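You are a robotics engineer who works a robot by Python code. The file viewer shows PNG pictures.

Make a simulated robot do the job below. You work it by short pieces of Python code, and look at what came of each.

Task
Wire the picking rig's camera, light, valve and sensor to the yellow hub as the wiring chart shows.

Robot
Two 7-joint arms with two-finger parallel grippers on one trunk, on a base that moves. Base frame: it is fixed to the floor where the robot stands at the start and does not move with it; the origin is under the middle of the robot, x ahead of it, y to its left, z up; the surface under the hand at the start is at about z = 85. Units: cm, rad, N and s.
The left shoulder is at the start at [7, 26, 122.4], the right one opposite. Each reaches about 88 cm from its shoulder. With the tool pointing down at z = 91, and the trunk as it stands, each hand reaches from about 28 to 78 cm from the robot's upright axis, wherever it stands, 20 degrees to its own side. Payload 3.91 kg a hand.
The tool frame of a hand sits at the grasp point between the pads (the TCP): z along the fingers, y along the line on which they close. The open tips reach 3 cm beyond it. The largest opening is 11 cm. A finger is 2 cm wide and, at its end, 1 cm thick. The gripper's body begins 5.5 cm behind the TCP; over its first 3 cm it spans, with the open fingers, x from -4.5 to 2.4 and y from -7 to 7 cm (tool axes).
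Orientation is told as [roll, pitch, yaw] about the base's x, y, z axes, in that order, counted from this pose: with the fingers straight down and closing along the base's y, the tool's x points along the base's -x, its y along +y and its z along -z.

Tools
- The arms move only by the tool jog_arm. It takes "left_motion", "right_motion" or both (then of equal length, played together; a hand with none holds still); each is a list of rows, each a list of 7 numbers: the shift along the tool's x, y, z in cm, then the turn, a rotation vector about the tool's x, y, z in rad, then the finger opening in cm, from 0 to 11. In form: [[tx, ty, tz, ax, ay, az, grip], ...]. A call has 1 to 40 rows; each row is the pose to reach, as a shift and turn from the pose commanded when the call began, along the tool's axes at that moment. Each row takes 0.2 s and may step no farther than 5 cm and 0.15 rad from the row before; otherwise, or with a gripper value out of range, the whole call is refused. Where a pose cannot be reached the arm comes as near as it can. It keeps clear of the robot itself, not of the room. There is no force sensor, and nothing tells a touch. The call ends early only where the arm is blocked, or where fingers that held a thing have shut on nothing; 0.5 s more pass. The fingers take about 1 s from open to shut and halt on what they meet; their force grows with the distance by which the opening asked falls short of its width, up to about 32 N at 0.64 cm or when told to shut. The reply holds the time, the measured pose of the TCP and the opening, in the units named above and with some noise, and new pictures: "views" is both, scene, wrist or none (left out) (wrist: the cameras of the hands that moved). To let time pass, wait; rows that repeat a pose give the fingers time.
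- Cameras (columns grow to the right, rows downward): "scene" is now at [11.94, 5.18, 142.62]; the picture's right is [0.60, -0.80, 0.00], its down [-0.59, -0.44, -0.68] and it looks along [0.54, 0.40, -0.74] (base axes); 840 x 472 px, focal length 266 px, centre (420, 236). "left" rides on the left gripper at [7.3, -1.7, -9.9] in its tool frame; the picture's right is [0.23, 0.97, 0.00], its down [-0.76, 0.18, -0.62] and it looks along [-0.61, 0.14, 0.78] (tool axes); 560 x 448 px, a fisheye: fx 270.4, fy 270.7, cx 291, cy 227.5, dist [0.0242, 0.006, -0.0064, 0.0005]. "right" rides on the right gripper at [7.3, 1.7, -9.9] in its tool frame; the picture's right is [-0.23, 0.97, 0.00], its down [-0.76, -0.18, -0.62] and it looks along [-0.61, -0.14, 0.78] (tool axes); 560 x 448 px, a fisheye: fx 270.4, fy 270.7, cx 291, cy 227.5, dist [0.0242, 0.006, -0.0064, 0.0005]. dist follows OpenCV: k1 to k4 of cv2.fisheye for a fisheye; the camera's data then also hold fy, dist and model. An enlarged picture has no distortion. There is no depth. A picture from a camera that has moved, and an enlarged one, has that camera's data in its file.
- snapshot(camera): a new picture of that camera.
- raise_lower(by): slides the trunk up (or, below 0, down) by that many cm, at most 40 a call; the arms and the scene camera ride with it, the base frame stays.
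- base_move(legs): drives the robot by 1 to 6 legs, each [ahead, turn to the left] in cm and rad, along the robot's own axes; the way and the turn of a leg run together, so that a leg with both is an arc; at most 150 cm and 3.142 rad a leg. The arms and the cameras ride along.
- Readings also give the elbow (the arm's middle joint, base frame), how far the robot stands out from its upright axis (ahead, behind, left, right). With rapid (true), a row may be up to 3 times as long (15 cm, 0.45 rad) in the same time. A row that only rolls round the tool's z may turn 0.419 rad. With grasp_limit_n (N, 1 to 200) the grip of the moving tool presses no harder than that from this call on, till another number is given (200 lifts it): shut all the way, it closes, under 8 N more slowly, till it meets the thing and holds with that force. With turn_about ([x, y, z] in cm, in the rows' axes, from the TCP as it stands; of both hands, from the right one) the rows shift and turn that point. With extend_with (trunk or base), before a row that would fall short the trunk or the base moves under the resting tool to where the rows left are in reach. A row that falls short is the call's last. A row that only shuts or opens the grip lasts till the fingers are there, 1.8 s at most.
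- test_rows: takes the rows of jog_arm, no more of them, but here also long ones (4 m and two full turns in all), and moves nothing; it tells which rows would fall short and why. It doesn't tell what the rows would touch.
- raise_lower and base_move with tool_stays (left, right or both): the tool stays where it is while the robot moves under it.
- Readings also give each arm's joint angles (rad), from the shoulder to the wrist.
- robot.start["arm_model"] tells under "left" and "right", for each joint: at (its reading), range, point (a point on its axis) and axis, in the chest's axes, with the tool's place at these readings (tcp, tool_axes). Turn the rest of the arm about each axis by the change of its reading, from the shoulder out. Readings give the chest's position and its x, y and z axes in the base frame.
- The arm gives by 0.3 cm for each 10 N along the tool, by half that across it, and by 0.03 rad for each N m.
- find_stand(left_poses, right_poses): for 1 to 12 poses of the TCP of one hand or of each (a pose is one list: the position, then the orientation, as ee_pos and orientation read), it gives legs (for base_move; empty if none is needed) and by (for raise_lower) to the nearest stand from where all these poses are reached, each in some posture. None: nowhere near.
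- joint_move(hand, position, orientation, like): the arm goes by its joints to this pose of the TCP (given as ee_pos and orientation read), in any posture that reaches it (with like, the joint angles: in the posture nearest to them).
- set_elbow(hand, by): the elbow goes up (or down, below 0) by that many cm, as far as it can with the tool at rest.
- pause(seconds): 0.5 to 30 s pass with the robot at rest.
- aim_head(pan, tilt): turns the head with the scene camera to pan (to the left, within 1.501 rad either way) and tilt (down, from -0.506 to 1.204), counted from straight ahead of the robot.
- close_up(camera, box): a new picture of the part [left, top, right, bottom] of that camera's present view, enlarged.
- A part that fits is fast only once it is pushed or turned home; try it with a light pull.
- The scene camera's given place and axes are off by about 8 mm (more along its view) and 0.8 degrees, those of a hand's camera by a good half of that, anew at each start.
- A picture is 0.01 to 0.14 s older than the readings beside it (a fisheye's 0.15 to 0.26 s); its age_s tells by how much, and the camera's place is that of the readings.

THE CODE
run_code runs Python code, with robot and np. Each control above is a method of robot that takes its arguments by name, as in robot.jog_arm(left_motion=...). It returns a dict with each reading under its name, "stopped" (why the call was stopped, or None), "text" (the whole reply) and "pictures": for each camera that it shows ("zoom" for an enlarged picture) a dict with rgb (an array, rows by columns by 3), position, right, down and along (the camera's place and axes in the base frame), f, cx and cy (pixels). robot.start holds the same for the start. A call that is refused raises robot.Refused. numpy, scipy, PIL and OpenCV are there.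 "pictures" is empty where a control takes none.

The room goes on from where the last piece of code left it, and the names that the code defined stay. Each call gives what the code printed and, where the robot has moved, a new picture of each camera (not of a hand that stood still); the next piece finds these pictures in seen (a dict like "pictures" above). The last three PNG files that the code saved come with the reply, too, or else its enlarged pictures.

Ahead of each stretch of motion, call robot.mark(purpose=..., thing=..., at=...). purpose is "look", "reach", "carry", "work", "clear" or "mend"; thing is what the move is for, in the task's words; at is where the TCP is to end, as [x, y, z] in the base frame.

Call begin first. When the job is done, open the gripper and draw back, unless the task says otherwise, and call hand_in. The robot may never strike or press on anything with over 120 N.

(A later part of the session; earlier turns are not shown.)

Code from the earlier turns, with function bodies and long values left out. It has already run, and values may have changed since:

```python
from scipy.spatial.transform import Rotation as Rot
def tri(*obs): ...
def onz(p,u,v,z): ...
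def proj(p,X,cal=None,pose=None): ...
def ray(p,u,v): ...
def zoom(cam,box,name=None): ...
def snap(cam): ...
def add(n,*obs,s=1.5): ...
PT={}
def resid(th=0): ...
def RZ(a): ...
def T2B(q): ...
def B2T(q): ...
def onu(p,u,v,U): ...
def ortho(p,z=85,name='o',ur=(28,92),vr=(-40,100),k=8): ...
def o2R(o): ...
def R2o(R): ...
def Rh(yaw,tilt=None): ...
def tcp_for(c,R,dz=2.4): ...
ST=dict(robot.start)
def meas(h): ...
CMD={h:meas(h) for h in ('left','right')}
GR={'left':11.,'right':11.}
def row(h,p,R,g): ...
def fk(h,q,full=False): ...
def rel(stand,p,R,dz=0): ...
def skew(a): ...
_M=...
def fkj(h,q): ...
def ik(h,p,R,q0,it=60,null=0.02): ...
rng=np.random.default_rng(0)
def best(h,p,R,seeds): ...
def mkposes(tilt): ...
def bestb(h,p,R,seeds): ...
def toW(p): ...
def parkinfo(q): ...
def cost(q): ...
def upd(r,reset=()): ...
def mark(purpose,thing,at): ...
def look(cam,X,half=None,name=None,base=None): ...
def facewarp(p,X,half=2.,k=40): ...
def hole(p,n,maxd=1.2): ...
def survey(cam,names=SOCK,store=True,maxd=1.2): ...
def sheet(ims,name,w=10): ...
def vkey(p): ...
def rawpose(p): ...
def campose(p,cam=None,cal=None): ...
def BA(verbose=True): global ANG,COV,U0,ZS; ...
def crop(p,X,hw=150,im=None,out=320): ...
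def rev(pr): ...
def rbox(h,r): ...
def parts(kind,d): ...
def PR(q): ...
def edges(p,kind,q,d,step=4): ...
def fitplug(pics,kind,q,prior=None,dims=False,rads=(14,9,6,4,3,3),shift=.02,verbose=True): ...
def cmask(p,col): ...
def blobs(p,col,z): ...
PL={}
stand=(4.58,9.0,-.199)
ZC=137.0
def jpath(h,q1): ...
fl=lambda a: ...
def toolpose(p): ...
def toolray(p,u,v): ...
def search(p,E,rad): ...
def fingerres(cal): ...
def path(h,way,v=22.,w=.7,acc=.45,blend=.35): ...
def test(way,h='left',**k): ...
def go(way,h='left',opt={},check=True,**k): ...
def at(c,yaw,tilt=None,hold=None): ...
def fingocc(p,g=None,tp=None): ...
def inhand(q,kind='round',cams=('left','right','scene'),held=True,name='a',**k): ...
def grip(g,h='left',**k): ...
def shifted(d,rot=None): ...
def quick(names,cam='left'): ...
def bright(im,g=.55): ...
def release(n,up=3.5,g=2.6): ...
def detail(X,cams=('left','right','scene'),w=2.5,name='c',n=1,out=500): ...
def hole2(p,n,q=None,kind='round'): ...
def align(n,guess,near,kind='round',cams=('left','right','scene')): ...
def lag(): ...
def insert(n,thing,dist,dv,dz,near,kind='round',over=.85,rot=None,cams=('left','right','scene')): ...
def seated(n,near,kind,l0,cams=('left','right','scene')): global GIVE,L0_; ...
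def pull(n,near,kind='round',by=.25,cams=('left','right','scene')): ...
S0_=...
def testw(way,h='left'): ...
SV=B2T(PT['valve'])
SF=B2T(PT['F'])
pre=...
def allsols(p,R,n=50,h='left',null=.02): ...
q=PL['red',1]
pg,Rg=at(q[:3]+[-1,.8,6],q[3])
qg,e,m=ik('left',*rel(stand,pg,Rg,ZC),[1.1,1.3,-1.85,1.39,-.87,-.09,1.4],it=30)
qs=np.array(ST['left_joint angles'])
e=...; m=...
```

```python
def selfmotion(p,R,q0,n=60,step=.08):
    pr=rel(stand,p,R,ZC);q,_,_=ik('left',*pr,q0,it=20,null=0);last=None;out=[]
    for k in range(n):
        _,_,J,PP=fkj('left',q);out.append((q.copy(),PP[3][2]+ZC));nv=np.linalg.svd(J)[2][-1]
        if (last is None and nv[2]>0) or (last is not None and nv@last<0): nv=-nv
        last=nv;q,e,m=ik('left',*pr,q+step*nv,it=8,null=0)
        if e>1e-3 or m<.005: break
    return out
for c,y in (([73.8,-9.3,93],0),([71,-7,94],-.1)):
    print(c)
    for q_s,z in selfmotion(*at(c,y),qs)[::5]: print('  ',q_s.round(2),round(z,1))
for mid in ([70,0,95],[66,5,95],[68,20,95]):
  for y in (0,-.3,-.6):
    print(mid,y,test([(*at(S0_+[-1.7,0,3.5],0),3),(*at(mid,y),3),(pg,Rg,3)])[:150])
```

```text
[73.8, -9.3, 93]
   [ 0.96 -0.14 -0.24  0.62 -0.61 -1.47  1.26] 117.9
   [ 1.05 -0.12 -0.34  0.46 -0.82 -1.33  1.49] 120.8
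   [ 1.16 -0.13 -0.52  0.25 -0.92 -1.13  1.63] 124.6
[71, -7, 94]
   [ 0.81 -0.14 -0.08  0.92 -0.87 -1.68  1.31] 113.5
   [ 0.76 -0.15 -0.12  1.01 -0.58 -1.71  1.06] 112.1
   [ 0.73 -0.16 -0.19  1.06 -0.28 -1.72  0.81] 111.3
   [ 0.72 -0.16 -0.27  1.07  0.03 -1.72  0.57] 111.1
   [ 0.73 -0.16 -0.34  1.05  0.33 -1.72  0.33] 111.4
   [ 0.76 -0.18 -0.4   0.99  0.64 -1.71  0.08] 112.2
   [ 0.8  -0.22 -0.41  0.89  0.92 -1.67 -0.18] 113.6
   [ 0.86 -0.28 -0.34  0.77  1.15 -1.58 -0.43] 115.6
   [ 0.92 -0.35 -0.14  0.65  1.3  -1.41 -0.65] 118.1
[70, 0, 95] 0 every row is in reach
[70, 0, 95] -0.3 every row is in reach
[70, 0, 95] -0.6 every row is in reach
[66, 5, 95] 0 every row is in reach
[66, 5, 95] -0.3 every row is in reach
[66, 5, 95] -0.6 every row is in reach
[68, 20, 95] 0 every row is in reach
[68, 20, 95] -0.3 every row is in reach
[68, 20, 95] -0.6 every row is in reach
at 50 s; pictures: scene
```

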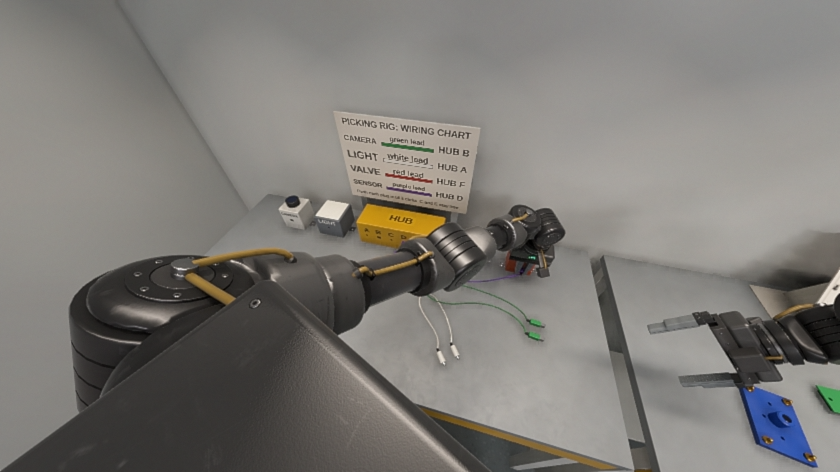

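```python
def selfmotion(p,R,q0,n=60,step=.08):
    pr=rel(stand,p,R,ZC);q,_,_=ik('left',*pr,q0,it=20,null=0);last=None;out=[]
    for k in range(n):
        _,_,J,PP=fkj('left',q);out.append((q.copy(),PP[3][2]+ZC));nv=np.linalg.svd(J)[2][-1]
        if (last is None and nv[5]<0) or (last is not None and nv@last<0): nv=-nv
        last=nv;q,e,m=ik('left',*pr,q+step*nv,it=8,null=0)
        if e>1e-3 or m<.005: break
    return out
for c,y,tl in (([73.,-8.5,93],-.05,6),([72,-8,93.5],-.1,6),([71,-7,94],-.2,6),([70,-5,94],-.3,6),([69,0,94],-.4,6)):
    o=selfmotion(*at(c,y,np.radians(tl)),qs);print(c,len(o))
    for q_s,z in o[::7]+o[-1:]: print('  ',q_s.round(2),round(z,1))
```

```text
[73.0, -8.5, 93] 20
   [ 0.91 -0.12 -0.21  0.7  -0.72 -1.52  1.29] 116.5
   [ 1.04 -0.09 -0.37  0.5  -0.99 -1.31  1.61] 120.5
   [ 1.18 -0.11 -0.68  0.27 -1.1  -0.99  1.8 ] 125.0
   [ 1.27 -0.17 -0.87  0.07 -1.09 -0.77  1.81] 127.9
[72, -8, 93.5] 51
   [ 0.87 -0.13 -0.15  0.8  -0.8  -1.59  1.29] 115.1
   [ 0.99 -0.09 -0.29  0.61 -1.1  -1.41  1.63] 118.7
   [ 1.12 -0.06 -0.6   0.45 -1.23 -1.1   1.87] 122.7
   [ 1.22 -0.08 -0.96  0.34 -1.27 -0.75  2.03] 125.8
   [ 1.29 -0.12 -1.35  0.31 -1.28 -0.38  2.19] 127.4
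   [ 1.35 -0.12 -1.72  0.41 -1.25 -0.06  2.41] 128.3
   [ 1.42 -0.1  -2.07  0.6  -1.11  0.21  2.67] 130.1
   [ 1.51 -0.12 -2.39  0.76 -0.88  0.4   2.95] 132.7
   [ 1.53 -0.12 -2.43  0.79 -0.84  0.42  2.99] 133.0
[71, -7, 94] 52
   [ 0.82 -0.14 -0.07  0.9  -0.92 -1.67  1.25] 113.7
   [ 0.93 -0.09 -0.18  0.72 -1.23 -1.52  1.61] 117.0
   [ 1.05 -0.04 -0.49  0.59 -1.36 -1.21  1.87] 120.6
   [ 1.15 -0.01 -0.86  0.55 -1.39 -0.86  2.05] 123.6
   [ 1.25  0.   -1.25  0.59 -1.37 -0.51  2.22] 125.9
   [ 1.34  0.01 -1.63  0.67 -1.29 -0.18  2.41] 128.2
   [ 1.45 -0.01 -1.99  0.8  -1.13  0.1   2.64] 131.0
   [ 1.55 -0.05 -2.33  0.92 -0.88  0.31  2.89] 134.2
   [ 1.58 -0.07 -2.43  0.95 -0.8   0.36  2.97] 135.0
[70, -5, 94] 9
   [ 0.76 -0.16  0.06  1.01 -1.07 -1.76  1.2 ] 112.0
   [ 0.86 -0.11  0.    0.82 -1.4  -1.66  1.57] 114.9
   [ 0.88 -0.1  -0.03  0.8  -1.44 -1.63  1.62] 115.4
[69, 0, 94] 45
   [ 0.68 -0.22  0.34  1.19 -1.26 -1.95  1.04] 109.9
   [ 0.6  -0.18  0.16  1.31 -0.84 -1.89  0.75] 108.0
   [ 0.56 -0.13 -0.01  1.38 -0.41 -1.86  0.45] 106.9
   [ 0.55 -0.08 -0.18  1.4   0.03 -1.85  0.16] 106.6
   [ 0.58 -0.04 -0.36  1.37  0.47 -1.86 -0.13] 107.1
   [ 0.64 -0.01 -0.52  1.3   0.9  -1.9  -0.43] 108.3
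   [ 0.73  0.01 -0.68  1.17  1.32 -1.97 -0.73] 110.3
   [ 0.75  0.01 -0.73  1.12  1.43 -2.   -0.81] 111.0
at 50 s; pictures: none, as the robot has not moved
```

```python
w=release('purple plug in the sensor')
go([w,(*at([71.6,-7.6,93.7],-.15),2.6,10)])
mark('reach','red lead, first plug',at(PL['red',1][:3],PL['red',1][3])[0])
r=upd(robot.set_elbow(hand='left',by=float(127.5-ST['left_elbow'][2])));print(r['text']);print(lag())
detail(PT['sensor'],w=4)
```

```text
t 50.8 rows 3 at [73.62 -9.37 91.89] err [ 0.03 -0.02 -0.06] [-2. -5. -2.] grip 2.55 q [0.984, -0.148, -0.318, 0.442, -0.466, -1.309, 1.154]
t 52.3 rows 5 at [71.41 -7.48 96.15] err [0.26 0.05 0.03] [-1. -1.  7.] grip 2.55 q [0.84, -0.134, -0.126, 0.857, -0.796, -1.621, 1.22]
time_s: 54.5
left_ee_pos: [71.47, 5.87, 96.1]
left_orientation: [-0.003, -0.104, 0.047]
left_gripper_width: 2.55
left_joint angles: [1.286, -0.068, -1.351, 0.426, -1.309, -0.391, 2.215]
left_elbow: [50.56, 20.52, 127.16]
right_ee_pos: [55.51, -25.69, 104.59]
right_orientation: [-0.668, -0.382, 2.995]
right_gripper_width: 11.0
right_joint angles: [1.52, 0.525, -1.957, 1.049, -1.108, 0.915, -0.88]
right_elbow: [36.64, -40.78, 134.15]
trunk travel left (down, up): [-88.0, 6.0]
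robot x, y, heading: [4.58, 9.21, -0.203]
stands out: [70.4, 28.4, 32.3, 50.4]
chest position: [4.49, 9.02, 136.93]
chest axes: [[0.9804, -0.1968, -0.0002], [0.1968, 0.9804, 0.0001], [0.0002, -0.0002, 1.0]]
head pan, tilt: [0.639, 0.829]
[ 0.165 -0.093 -0.079]
at 55 s; pictures: scene, left, c.png
```

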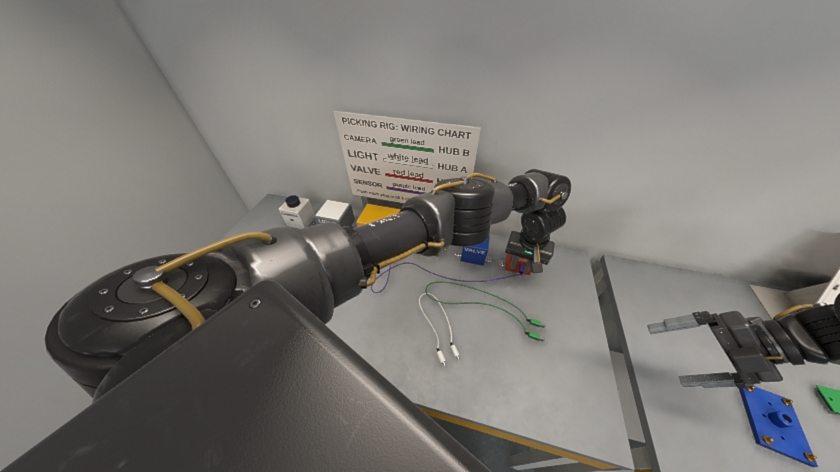

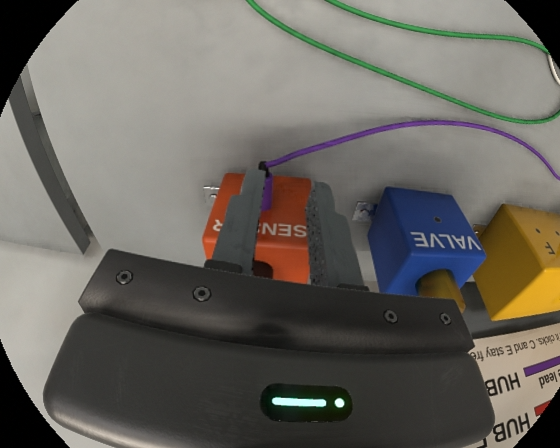

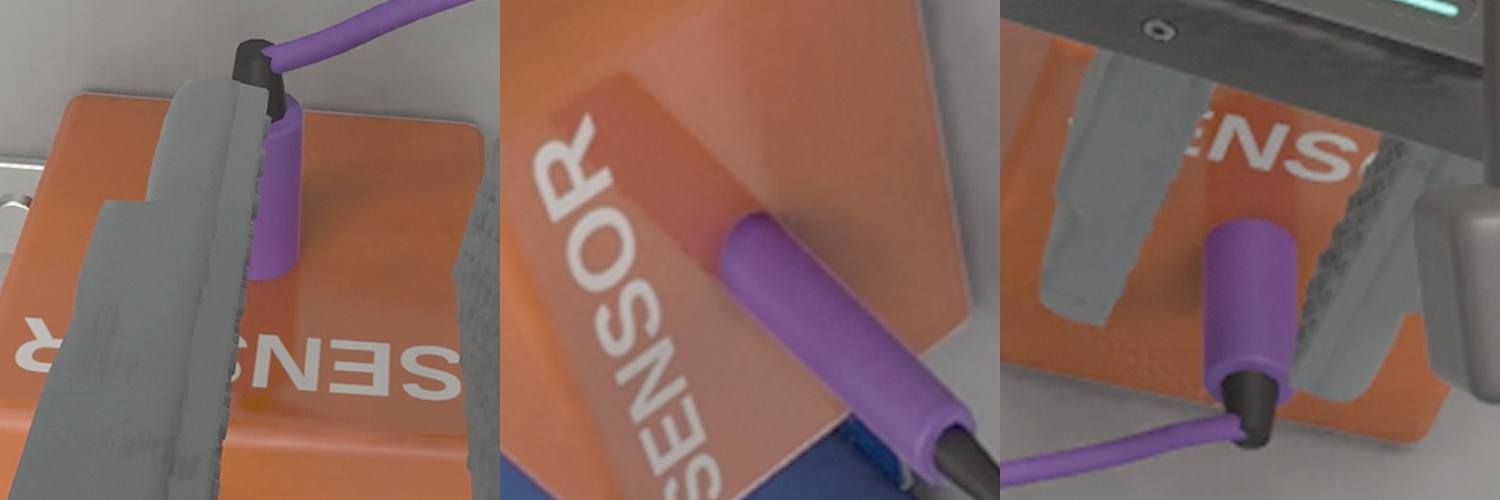

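```python
q=PL['red',1];COL='red'
go([(*at([69,10,94],-.35),2.8),(*at(q[:3]+[0,-2,6],q[3]),2.8,24),(*at(q[:3]+[0,0,2.2],q[3]),2.8,12)],v=22)
flat=lambda z:(lambda x:np.array([(x[2]-z)/.06,x[4]/.01]))
q_,ct,a,pics=inhand(q,held=False)
```

```text
t 58.9 rows 19 at [61.79 63.45 90.16] err [ 0.03  0.07 -0.05] [1. 3. 3.] grip 2.86 q [0.974, 1.456, -1.775, 1.234, -0.693, 0.218, 1.152]
plug [62.025 62.701 85.676] [-37.8  -0.    0. ] sd [0.025 0.016 0.04 ] [0.2 0.5 0.6] shift cm [[0.0, 0.0], [0.09, -0.04], [-0.01, -0.04]] 
in tool [-0.181 -0.342  4.524] tilt 5.74 yaw 1.4 tool by cam - cmd [-0.014 -0.011 -0.055] [3.9 2.1 2.2]
at 59 s; pictures: scene, left, a.png
```

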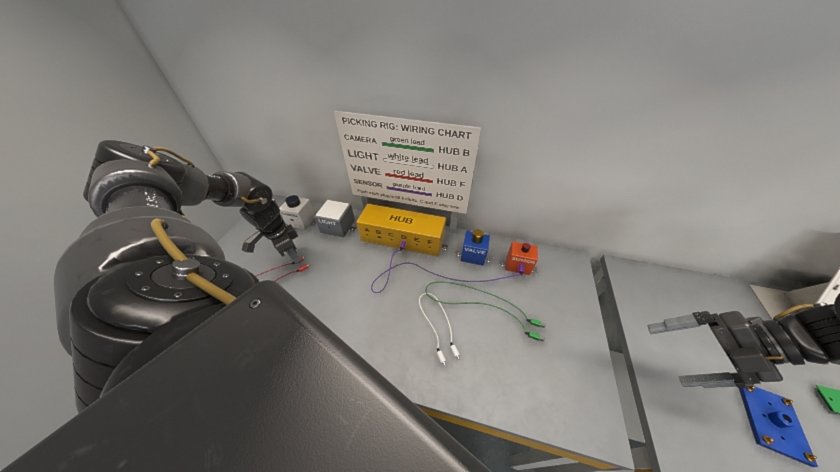

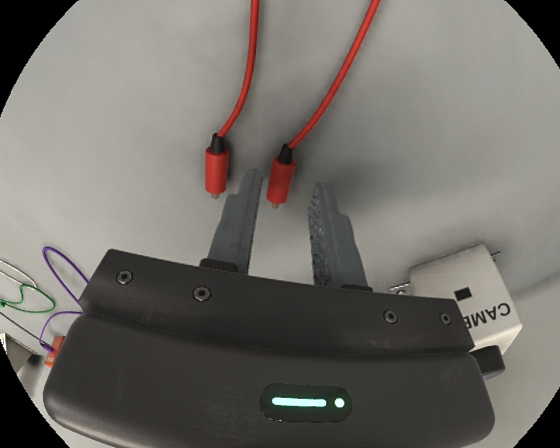

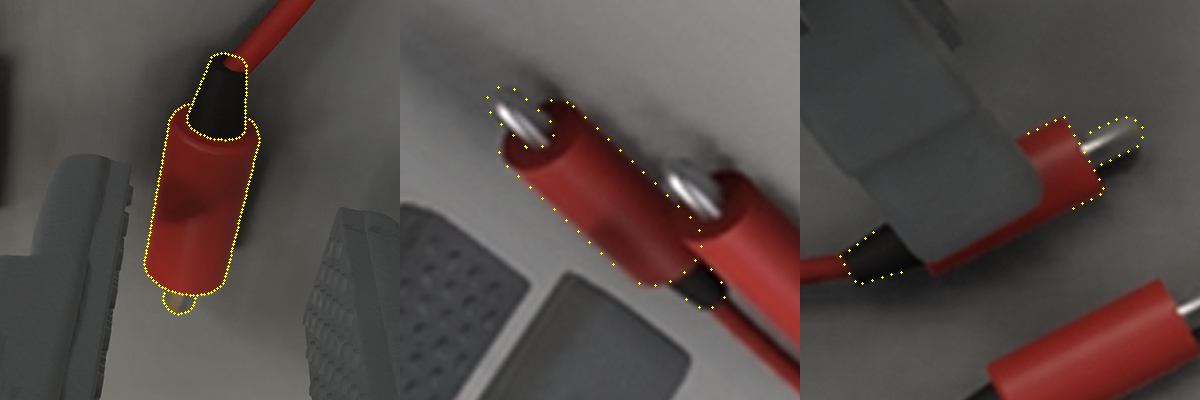

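```python
def pick(q,kind='round',z=85.61,hold=None,g=None):
    t,R=toolpose(snap('left'));off=t-CMD['left'][0];off[2]=lag()[2]
    c=np.r_[q[:2],(q[2]+z)/2];p,Rn=at(c,q[3],None,hold);p=p-off;g=GR['left'] if g is None else g
    go([(p+[0,0,1.1],Rn,g,6),(p,Rn,g,5)],acc=.3)
    grip(0)
    return inhand(np.r_[c,q[3:]],kind)
q_,ct,a,pics=pick(q_)
```

```text
t 60.0 rows 4 at [61.77 63.07 88.05] err [ 0.09  0.08 -0.06] [2. 2. 1.] grip 2.86 q [0.922, 1.417, -1.784, 1.201, -0.63, 0.223, 1.199]
t 60.8 grip 1.24 [ 0.112  0.078 -0.074]
plug [62.067 62.842 85.574] [-37.9   0.2  -0. ] sd [0.036 0.018 0.048] [0.2 0.5 0.6] shift cm [[-0.0, -0.0], [0.02, 0.02], [0.03, -0.08]] 
in tool [-0.19  -0.013  2.411] tilt 5.85 yaw -0.02 tool by cam - cmd [ 0.056  0.121 -0.159] [ 4.5  3.7 -1.1]
at 61 s; pictures: scene, left, a.png
```

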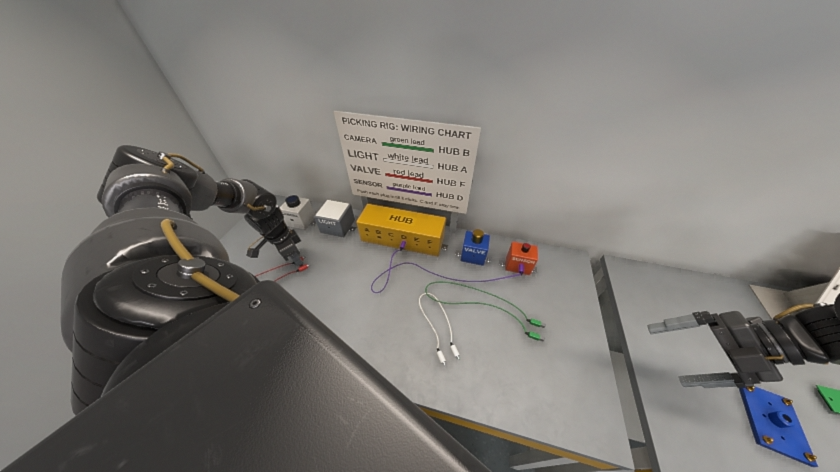

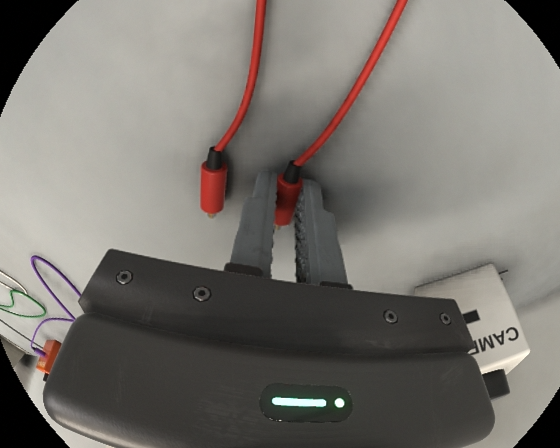

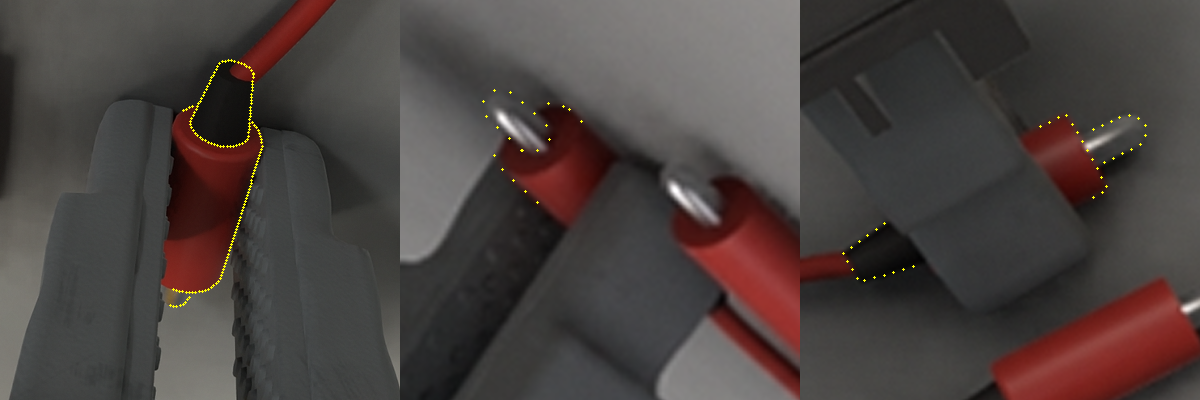

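```python
S=B2T(PT['F']);H=np.array([-.19,0,2.42]);TL=np.radians(5.9);y=q_[3]
mark('carry','red lead to hub F',at(S+[-3.1,0,0],0,TL,H)[0])
go([(*at(q_[:3]+[.3,-.2,3],y,TL,H),0,12),(*at([67,56,92],y,TL,H),0),(*at([67.5,27,92.5],-.25,TL,H),0),(*at(S+[-6,.3,1],-.03,TL,H),0,14),(*at(S+[-3.1,-.08,.06],0,TL,H),0,7)],v=18)
q_,ct,a=align('F',[-3.1,0,0],['valve','E','C','B'])
ortho(look('scene',T2B([60,40,85]),half=150),85.2,'c');
```

```text
t 65.0 rows 19 at [72.37 20.41 91.87] err [0.04 0.01 0.03] [-1. -2.  1.] grip 1.24 q [1.237, 0.703, -1.646, 1.325, -1.162, -0.258, 2.545]
rms 0.48 max 2.6 ang 10.88 U0 75.878 ZS 89.396 [-9.293  5.728 20.499 25.    29.507 34.016 38.522 43.028 57.793 72.82 ]
plug [72.688 20.492 89.301] [-0.  -0.1 -0. ] sd [0.04  0.011 0.048] [0.3 0.5 0.6] shift cm [[0.0, -0.0], [-0.02, -0.02], [0.03, -0.01]] 
in tool [-0.199  0.001  2.438] tilt 5.83 yaw 0.0 tool by cam - cmd [-0.091  0.07  -0.137] [-0.6  0.3 -0.6]
left hole offset [ 0.    -0.01   0.005] score 3.1
right hole offset [ 0.   -0.01  0.01] score 1.4
to socket: centre [3.191 0.007 0.092] tip [0.831 0.007 0.089]
at 65 s; pictures: scene, left, a.png, b.png, c.png
```

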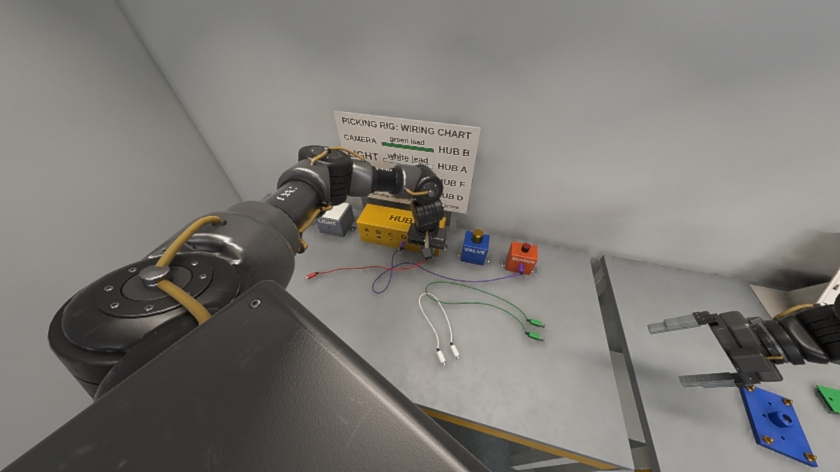

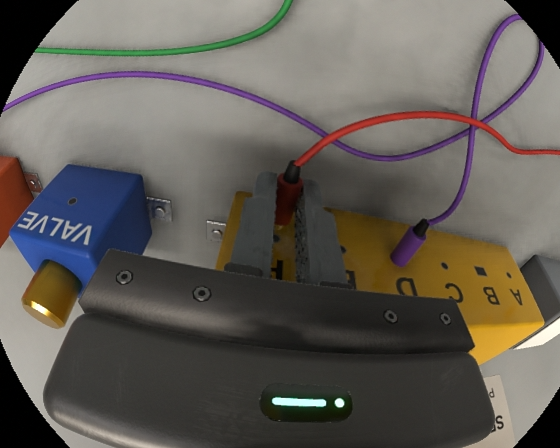

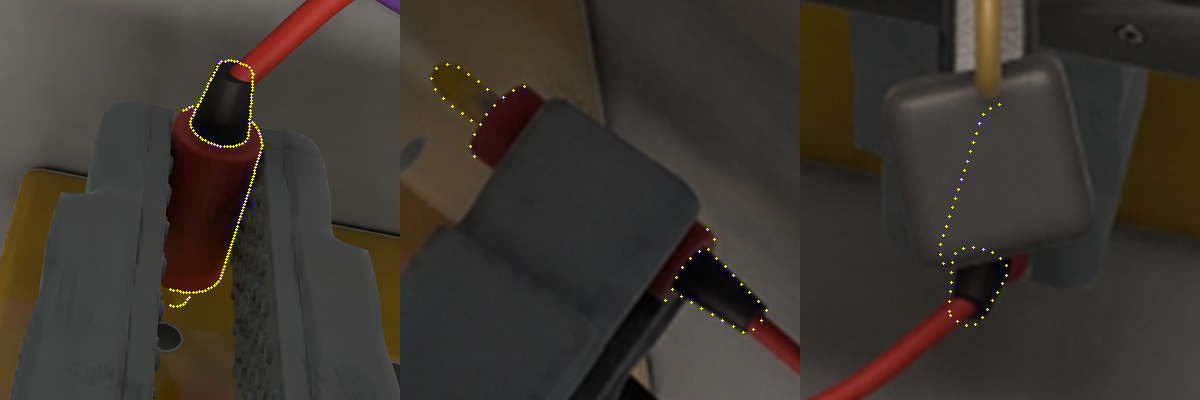

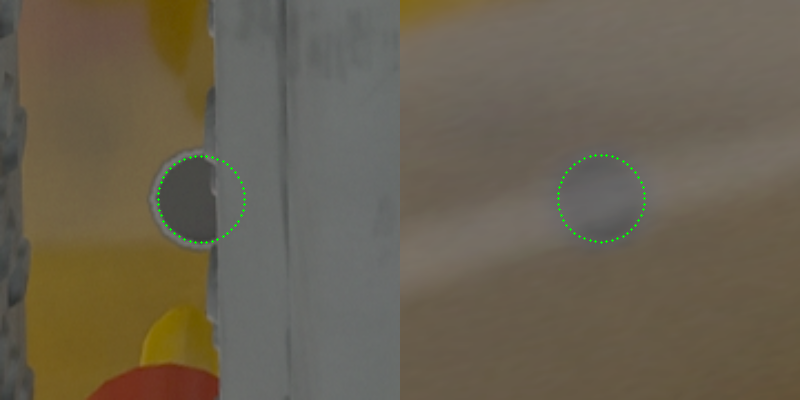

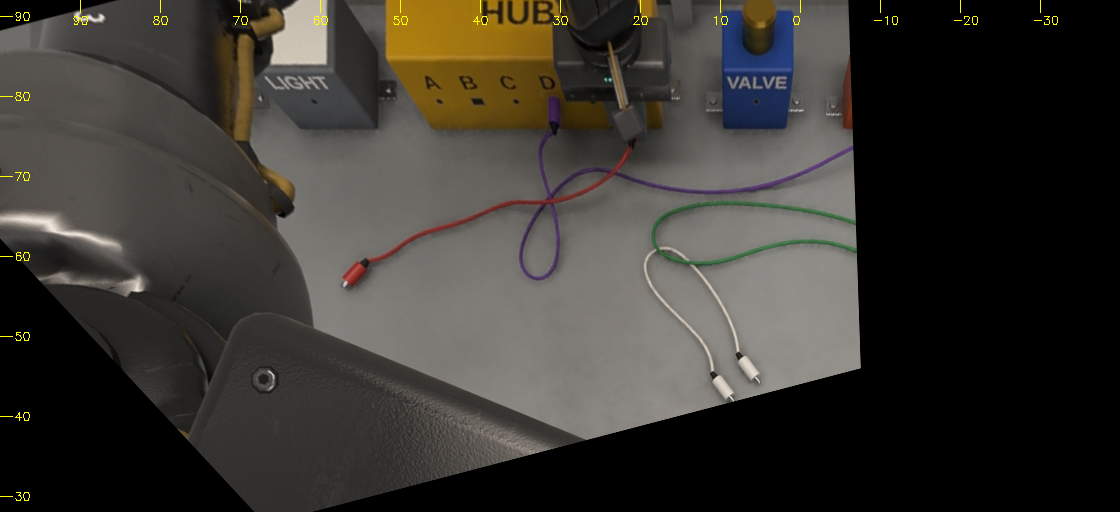

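```python
q_=insert('F','red lead into hub F',3.18,0,.08,['valve','E','C','B'],cams=('left','right'))
```

```text
t 66.2 rows 5 at [73.57 20.57 92.02] err [-0.12  0.15  0.1 ] [-1.  4. -2.] grip 1.24 q [1.244, 0.682, -1.648, 1.253, -1.162, -0.227, 2.499]
give [-0.154  0.065  0.044]
t 67.4 rows 5 at [74.18 20.43 91.95] err [-0.78  0.01  0.03] [ 0. 15. -3.] grip 1.24 q [1.25, 0.66, -1.649, 1.187, -1.166, -0.197, 2.461]
give [-0.849  0.053  0.014]
rms 0.49 max 2.7 ang 10.89 U0 75.873 ZS 89.396 [-9.306  5.718 20.486 24.988 29.495 34.004 38.509 43.015 57.779 72.805]
plug [74.482 20.492 89.444] [-0.1  1.  -0. ] sd [0.043 0.013 0.062] [0.3 0.6 0.6] shift cm [[0.0, -0.0], [-0.03, -0.04]] 
in tool [-0.204  0.004  2.447] tilt 5.9 yaw 0.06 tool by cam - cmd [-0.897  0.084 -0.058] [ 0.9 17.2 -3.5]
to socket [ 1.392 -0.007 -0.051] give [-0.812  0.006  0.039]
at 67 s; pictures: scene, right, left, a.png, c.png
```

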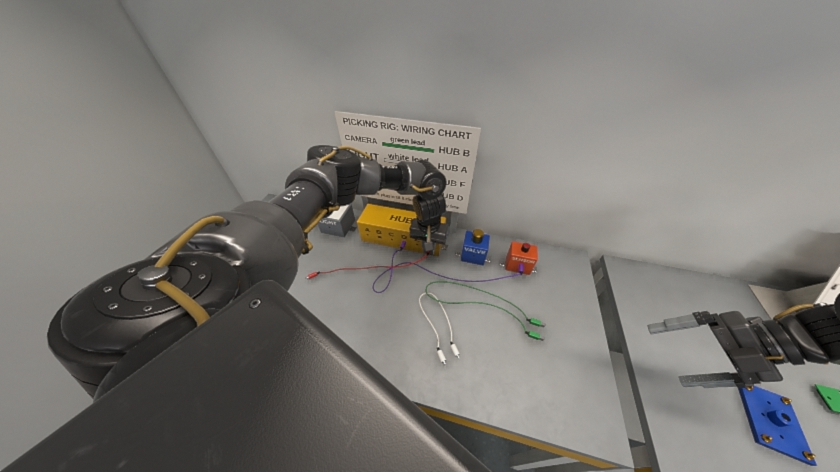

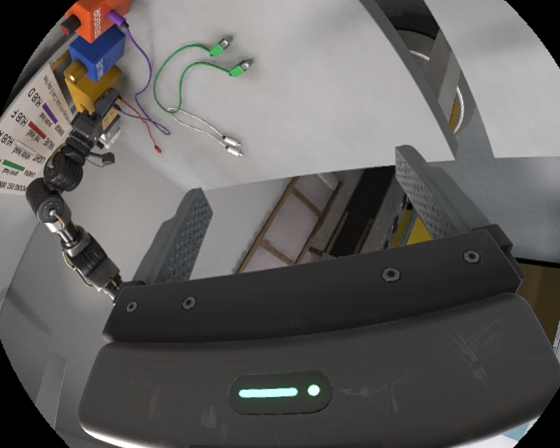

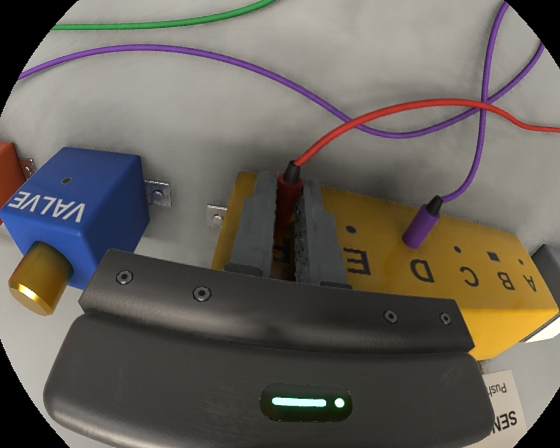

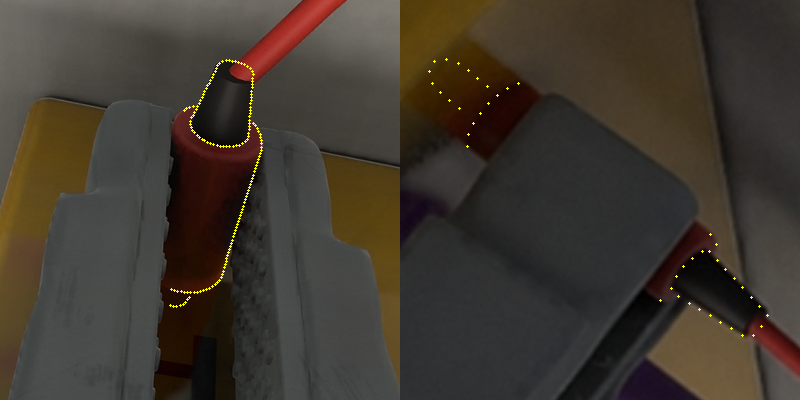

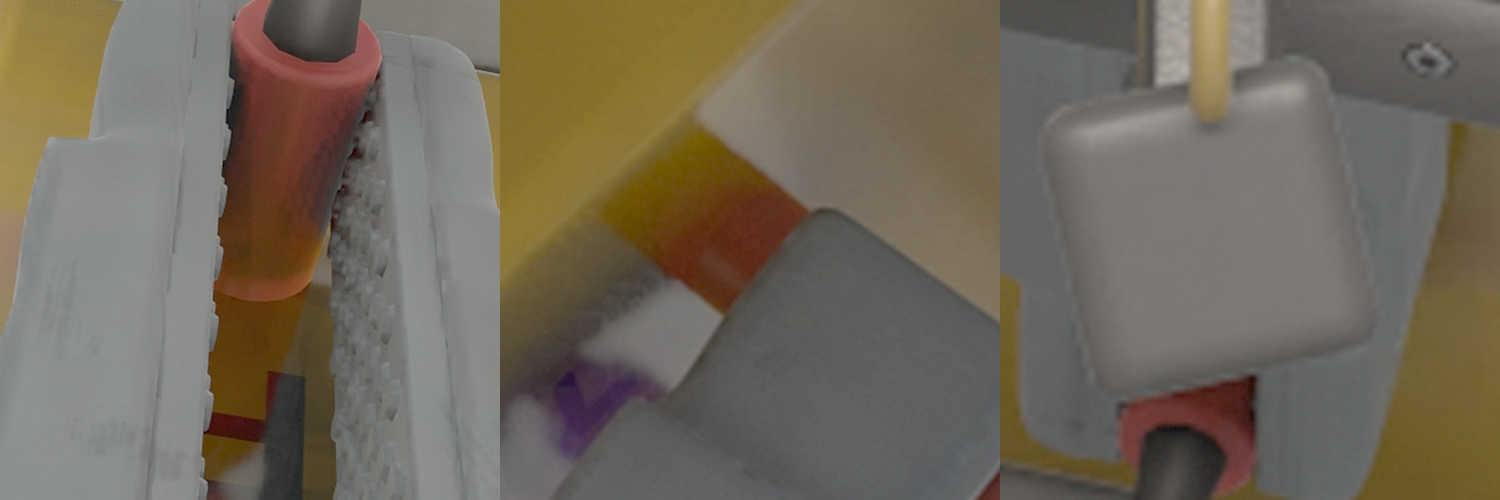

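```python
q_=pull('F',['valve','E','C','B'],cams=('left','right'))
def find(col,c,y0,z=85.61,cams=('scene','right'),kind='round',roll=0):
    p=look(cams[0],T2B(np.r_[c,z]),half=50);q=min(blobs(p,col,z),key=lambda q:np.linalg.norm(q[:2]-c))
    q[3]=y0+(q[3]-y0+np.pi/2)%np.pi-np.pi/2;q[5]=roll
    pics=[look(cam,T2B(q[:3])) for cam in cams]
    q,d,im=fitplug(pics,kind,q,prior=flat(z),shift=.05);sheet(im,'b');return q
q=find('red',[58,55],np.radians(-230))
S=B2T(PT['valve']);y=q[3]
print(test([(*at(B2T(PT['F'])+[-1.8,0,4],0),3),(*at([65,40,94],y/2),3),(*at(q[:3]+[0,0,4],y),3),(*at(q[:3],y),3),(*at(q[:3]+[0,0,3],y),3),(*at([50,45,92],y*.75),3),(*at([50,25,93],y*.45),3),(*at([60,9,93],y*.15),3),(*at(S+[-6,0,1],-.05),3),(*at(S+[-.5,0,0],0),3)]))
kp=look('right',T2B([79,5.7,96]),half=30,name='a');print(proj(kp,T2B([[79,5.7,96],[79,5.7,97],[78,5.7,96]])))
```

```text
t 68.5 rows 4 at [74.15 20.4  91.91] err [ 0.25  0.   -0.01] [-2. -0. -0.] grip 1.24 q [1.244, 0.681, -1.641, 1.241, -1.161, -0.232, 2.491]
rms 0.49 max 2.8 ang 10.9 U0 75.876 ZS 89.391 [-9.312  5.715 20.479 24.982 29.491 34.001 38.505 43.011 57.775 72.802]
plug [74.465 20.47  89.445] [ 0.  -0.1 -0. ] sd [0.043 0.013 0.06 ] [0.3 0.6 0.6] shift cm [[0.0, -0.0], [-0.0, -0.02]] 
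in tool [-0.183 -0.     2.407] tilt 5.77 yaw 0.03 tool by cam - cmd [ 0.129  0.073 -0.103] [-0.1  0.  -0.2]
to socket [ 1.412  0.01  -0.057] give [ 0.216 -0.001 -0.003]
plug [57.645 55.219 85.604] [-224.3   -0.     0. ] sd [0.042 0.066 0.043] [1.1 0.5 0.6] shift cm [[-0.0, 0.01], [-0.0, -0.0]] 
left hand would fall short: row 13, 14, 15, 16, 17, 18, 19 (row 13: joint 5, 7 at its end (1 is at the shoulder); short by 0.7 cm and 2.042 rad; another posture of the arm reaches the last pose; with extend_with the robot looks for a place from which the rows are in reach)
[[337.785 326.088]
 [319.275 341.36 ]
 [367.458 348.265]]
at 68 s; pictures: scene, right, c.png, b.png, a.png
```

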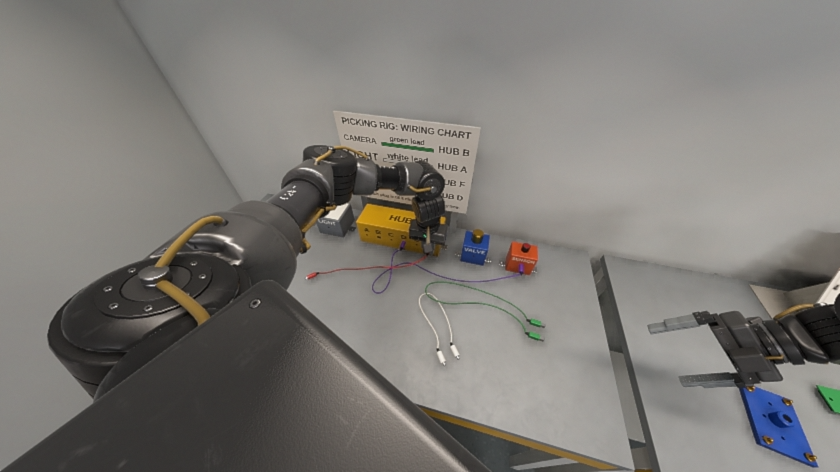

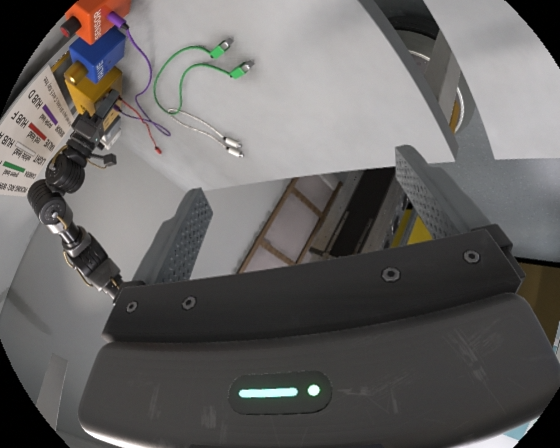

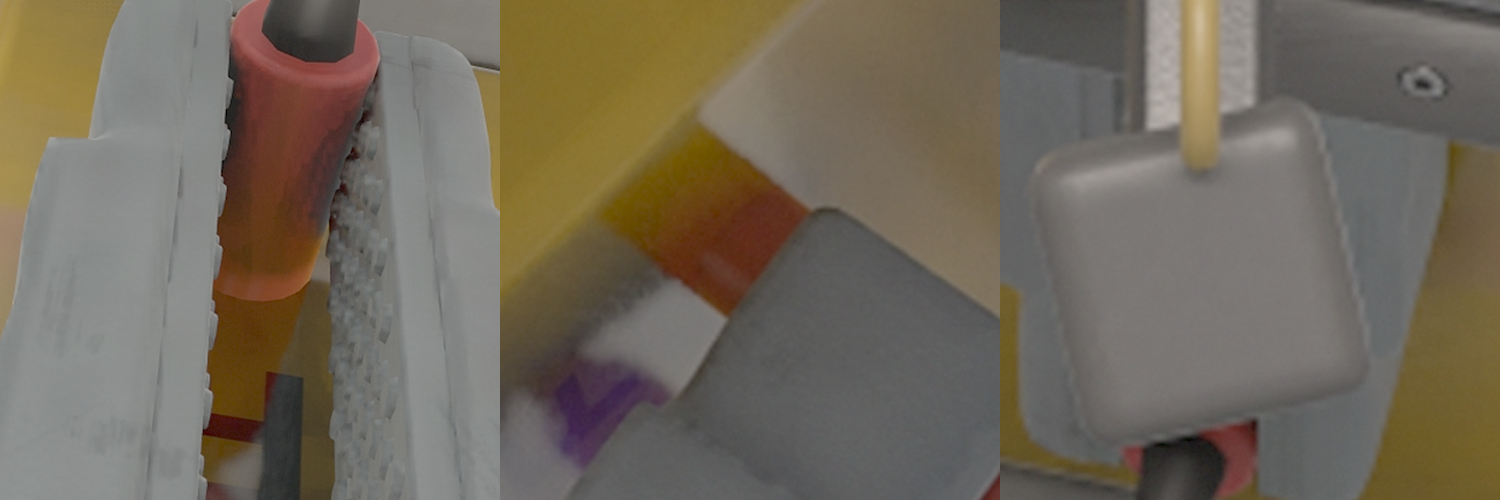

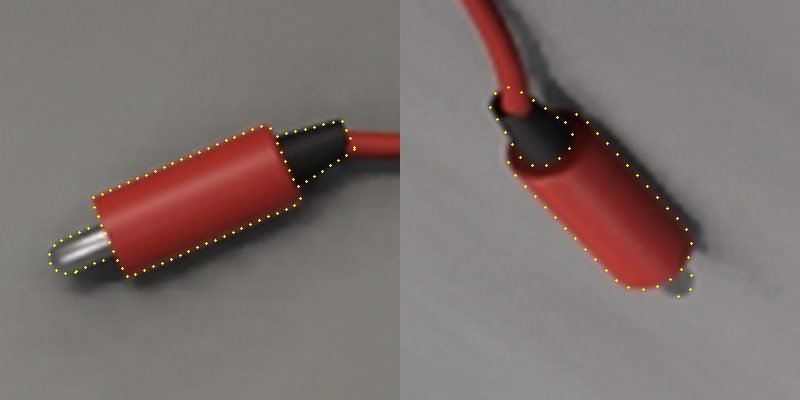

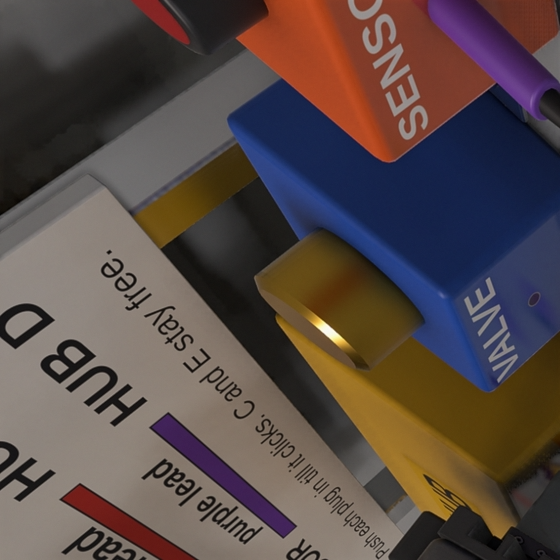

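```python
def mkrows(h,P):
    rows=[];last=np.zeros(3)
    for x in P:
        r=row(h,*x[:3]);v=np.array(r[3:6]);n=np.linalg.norm(v)
        if n>1e-6:
            alt=v*(1-2*np.pi/n)
            if np.linalg.norm(alt-last)<np.linalg.norm(v-last): v=alt
        last=v;r[3:6]=fl(v);rows.append(r)
    return rows
def test(way,h='left',**k):
    P=path(h,way,**k);rows=mkrows(h,P);s=int(np.ceil(len(P)/39))
    return robot.test_rows(**{h+'_motion':rows[::-1][::s][::-1]})['text']
def go(way,h='left',opt={},check=True,**k):
    P=path(h,way,**k);rows=mkrows(h,P);assert len(rows)<=40,len(rows)
    if check:
        t=robot.test_rows(**{h+'_motion':rows})['text']
        assert 'would fall short' not in t,t
    r=upd(robot.jog_arm(**{h+'_motion':rows},**opt));CMD[h]=P[-1][:2];GR[h]=P[-1][2]
    p,R=meas(h)
    print('t',r['time_s'],'rows',len(rows),'at',B2T(p).round(2),'err',B2T(p-CMD[h][0]).round(2),(B2T(Rot.from_matrix(R@CMD[h][1].T).as_rotvec())*1e3).round(0),'grip',r[h+'_gripper_width'],'q',r[h+'_joint angles'])
    if r['stopped']: print(r['text']);CMD[h]=meas(h);raise RuntimeError(r['stopped'])
    return r
print(test([(*at(B2T(PT['F'])+[-1.8,0,4],0),3),(*at([65,40,94],y/2),3),(*at(q[:3]+[0,0,4],y),3),(*at(q[:3],y),3),(*at(q[:3]+[0,0,3],y),3),(*at([50,45,92],y*.75),3),(*at([50,25,93],y*.45),3),(*at([60,9,93],y*.15),3),(*at(S+[-6,0,1],-.05),3),(*at(S+[-.5,0,0],0),3)]))
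```

```text
every row is in reach
at 68 s; pictures: scene
```

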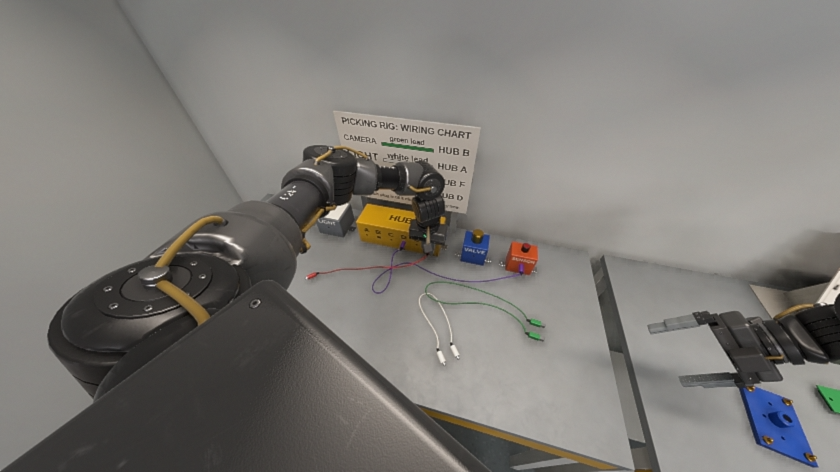

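```python
w=release('red plug in hub F')
mark('reach','red lead, second plug',at(q[:3],y)[0])
go([w,(*at([65,39,93.5],y/2),2.9),(*at(q[:3]+[0,0,2.2],y),2.9)],w=.72)
q_,ct,a,pics=inhand(q,held=False)
```

```text
t 69.7 rows 3 at [74.15 20.44 91.95] err [0.13 0.04 0.03] [-2. -0. -0.] grip 2.55 q [1.244, 0.679, -1.641, 1.236, -1.161, -0.229, 2.485]
t 76.4 rows 31 at [57.94 54.95 90.31] err [-0.03  0.04  0.09] [-2.  1.  1.] grip 2.85 q [1.396, 1.374, -2.197, 1.557, -0.876, -0.044, -1.768]
plug [57.673 55.142 85.537] [-224.2   -0.3   -0. ] sd [0.024 0.017 0.04 ] [0.2 0.5 0.6] shift cm [[-0.0, -0.0], [0.1, -0.02], [-0.09, -0.02]] 
in tool [0.154 0.052 4.613] tilt 5.77 yaw 0.05 tool by cam - cmd [-0.009  0.053 -0.079] [-1.2  3.5  0.8]
at 76 s; pictures: scene, left, a.png
```

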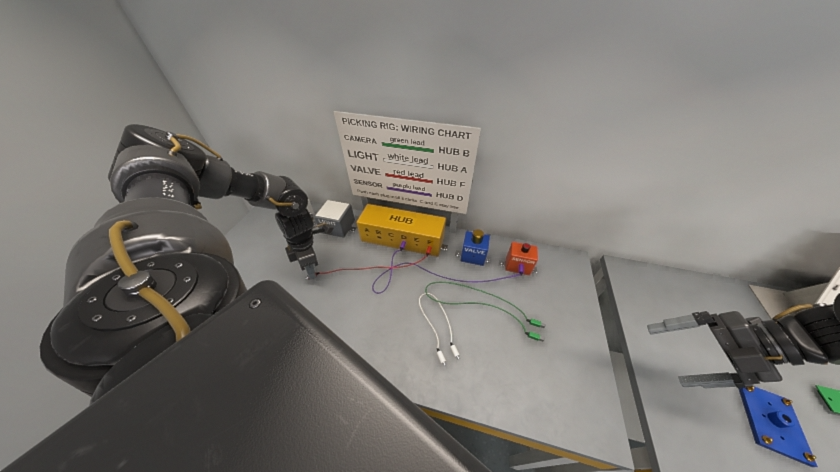

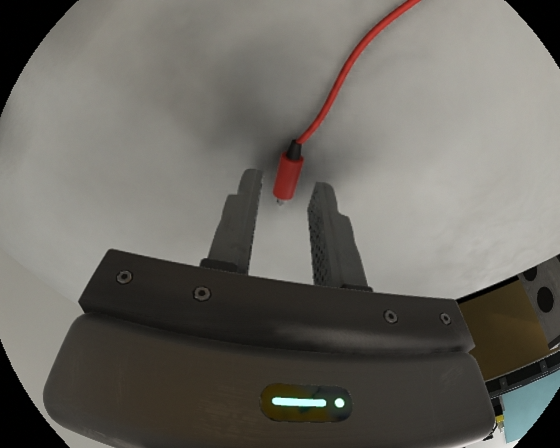

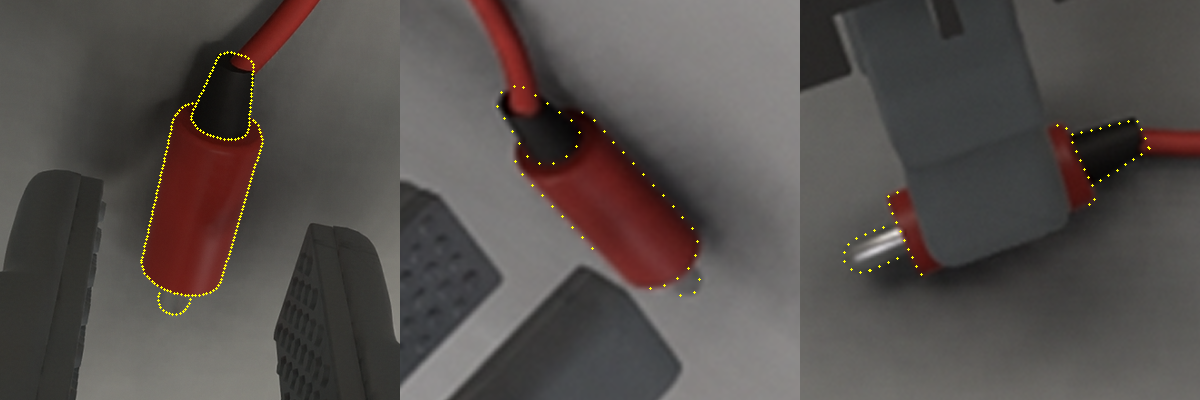

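```python
q_,ct,a,pics=pick(q_)
```

```text
t 77.6 rows 4 at [58.03 54.88 88.09] err [0.02 0.11 0.11] [-1. -1.  1.] grip 2.82 q [1.269, 1.34, -2.121, 1.504, -0.827, -0.04, -1.775]
t 78.1 grip 1.28 [-0.138 -0.045  0.066]
plug [57.648 55.099 85.514] [-224.3   -0.3   -0. ] sd [0.034 0.022 0.047] [0.2 0.5 0.6] shift cm [[0.0, -0.0], [0.05, -0.01], [-0.1, -0.03]] 
in tool [-0.185  0.002  2.49 ] tilt 5.52 yaw 0.0 tool by cam - cmd [-0.041  0.03  -0.012] [-4.2  0.1 -1.1]
at 78 s; pictures: scene, left, a.png
```

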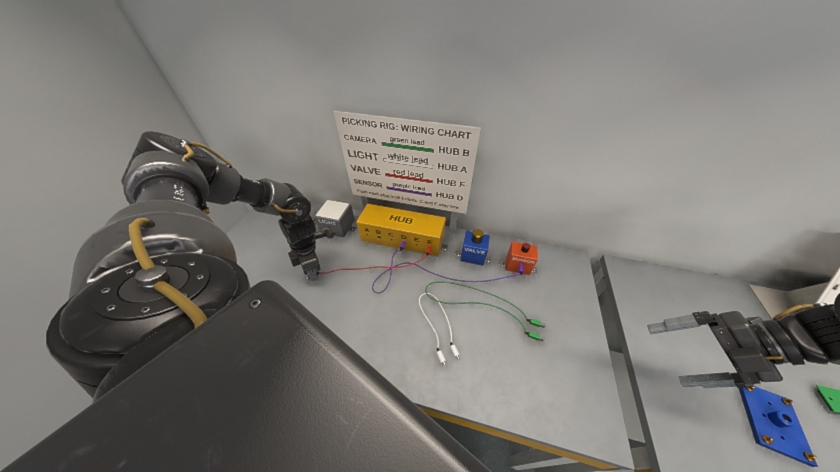

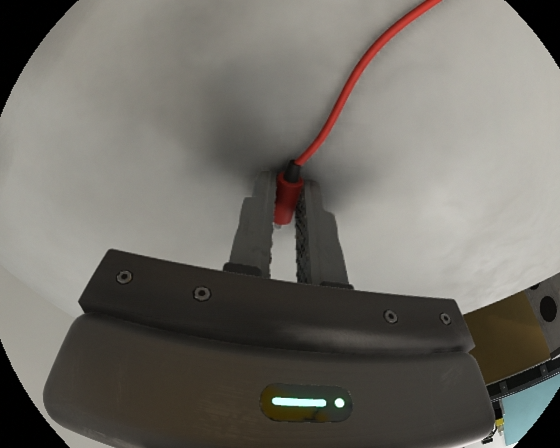

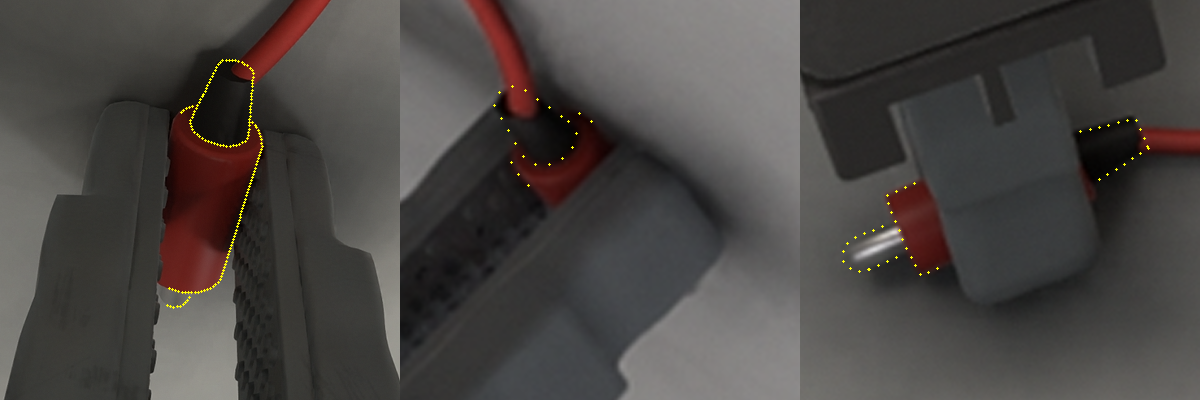

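```python
S=B2T(PT['valve']);H=np.array([-.185,0,2.47]);TL=np.radians(5.7);y=q_[3]
mark('carry','red lead to the valve',at(S+[-3.1,0,0],0,TL,H)[0])
go([(*at([57.7,54.3,88.5],y+.03,TL,H),0,12),(*at([53,43,92],y*.75,TL,H),0),(*at([53,25,93],y*.45,TL,H),0),(*at([62,9,92.5],y*.15,TL,H),0),(*at(S+[-5.5,.2,.6],-.05,TL,H),0,14),(*at(S+[-3.05,-.08,.13],0,TL,H),0,7)],v=18,w=.72)
q_,ct,a=align('valve',[-3.1,0,0],['E','C'])
ortho(look('scene',T2B([60,20,85]),half=150),85.2,'c');
```

```text
t 84.9 rows 32 at [72.4   5.65 92.04] err [0.01 0.02 0.08] [-5. -1. -6.] grip 1.27 q [1.285, 0.333, -1.696, 1.019, -1.19, -0.201, 2.63]
rms 0.49 max 2.7 ang 10.9 U0 75.883 ZS 89.390 [-9.317  5.711 20.477 24.98  29.49  34.001 38.506 43.013 57.779 72.808]
plug [72.752  5.698 89.431] [-0.5  0.2 -0. ] sd [0.037 0.01  0.046] [0.2 0.4 0.6] shift cm [[-0.0, 0.0], [0.14, -0.02], [0.03, 0.0]] 
in tool [-0.12   0.001  2.398] tilt 5.85 yaw -0.29 tool by cam - cmd [-0.001  0.073 -0.16 ] [-2.9  1.4 -4.3]
left hole offset [0.    0.055 0.005] score 4.3
right hole offset [ 0.    0.19 -0.22] score 3.5
to socket: centre [ 3.133  0.013 -0.037] tip [ 0.773  0.036 -0.027]
at 85 s; pictures: scene, left, a.png, b.png, c.png
```

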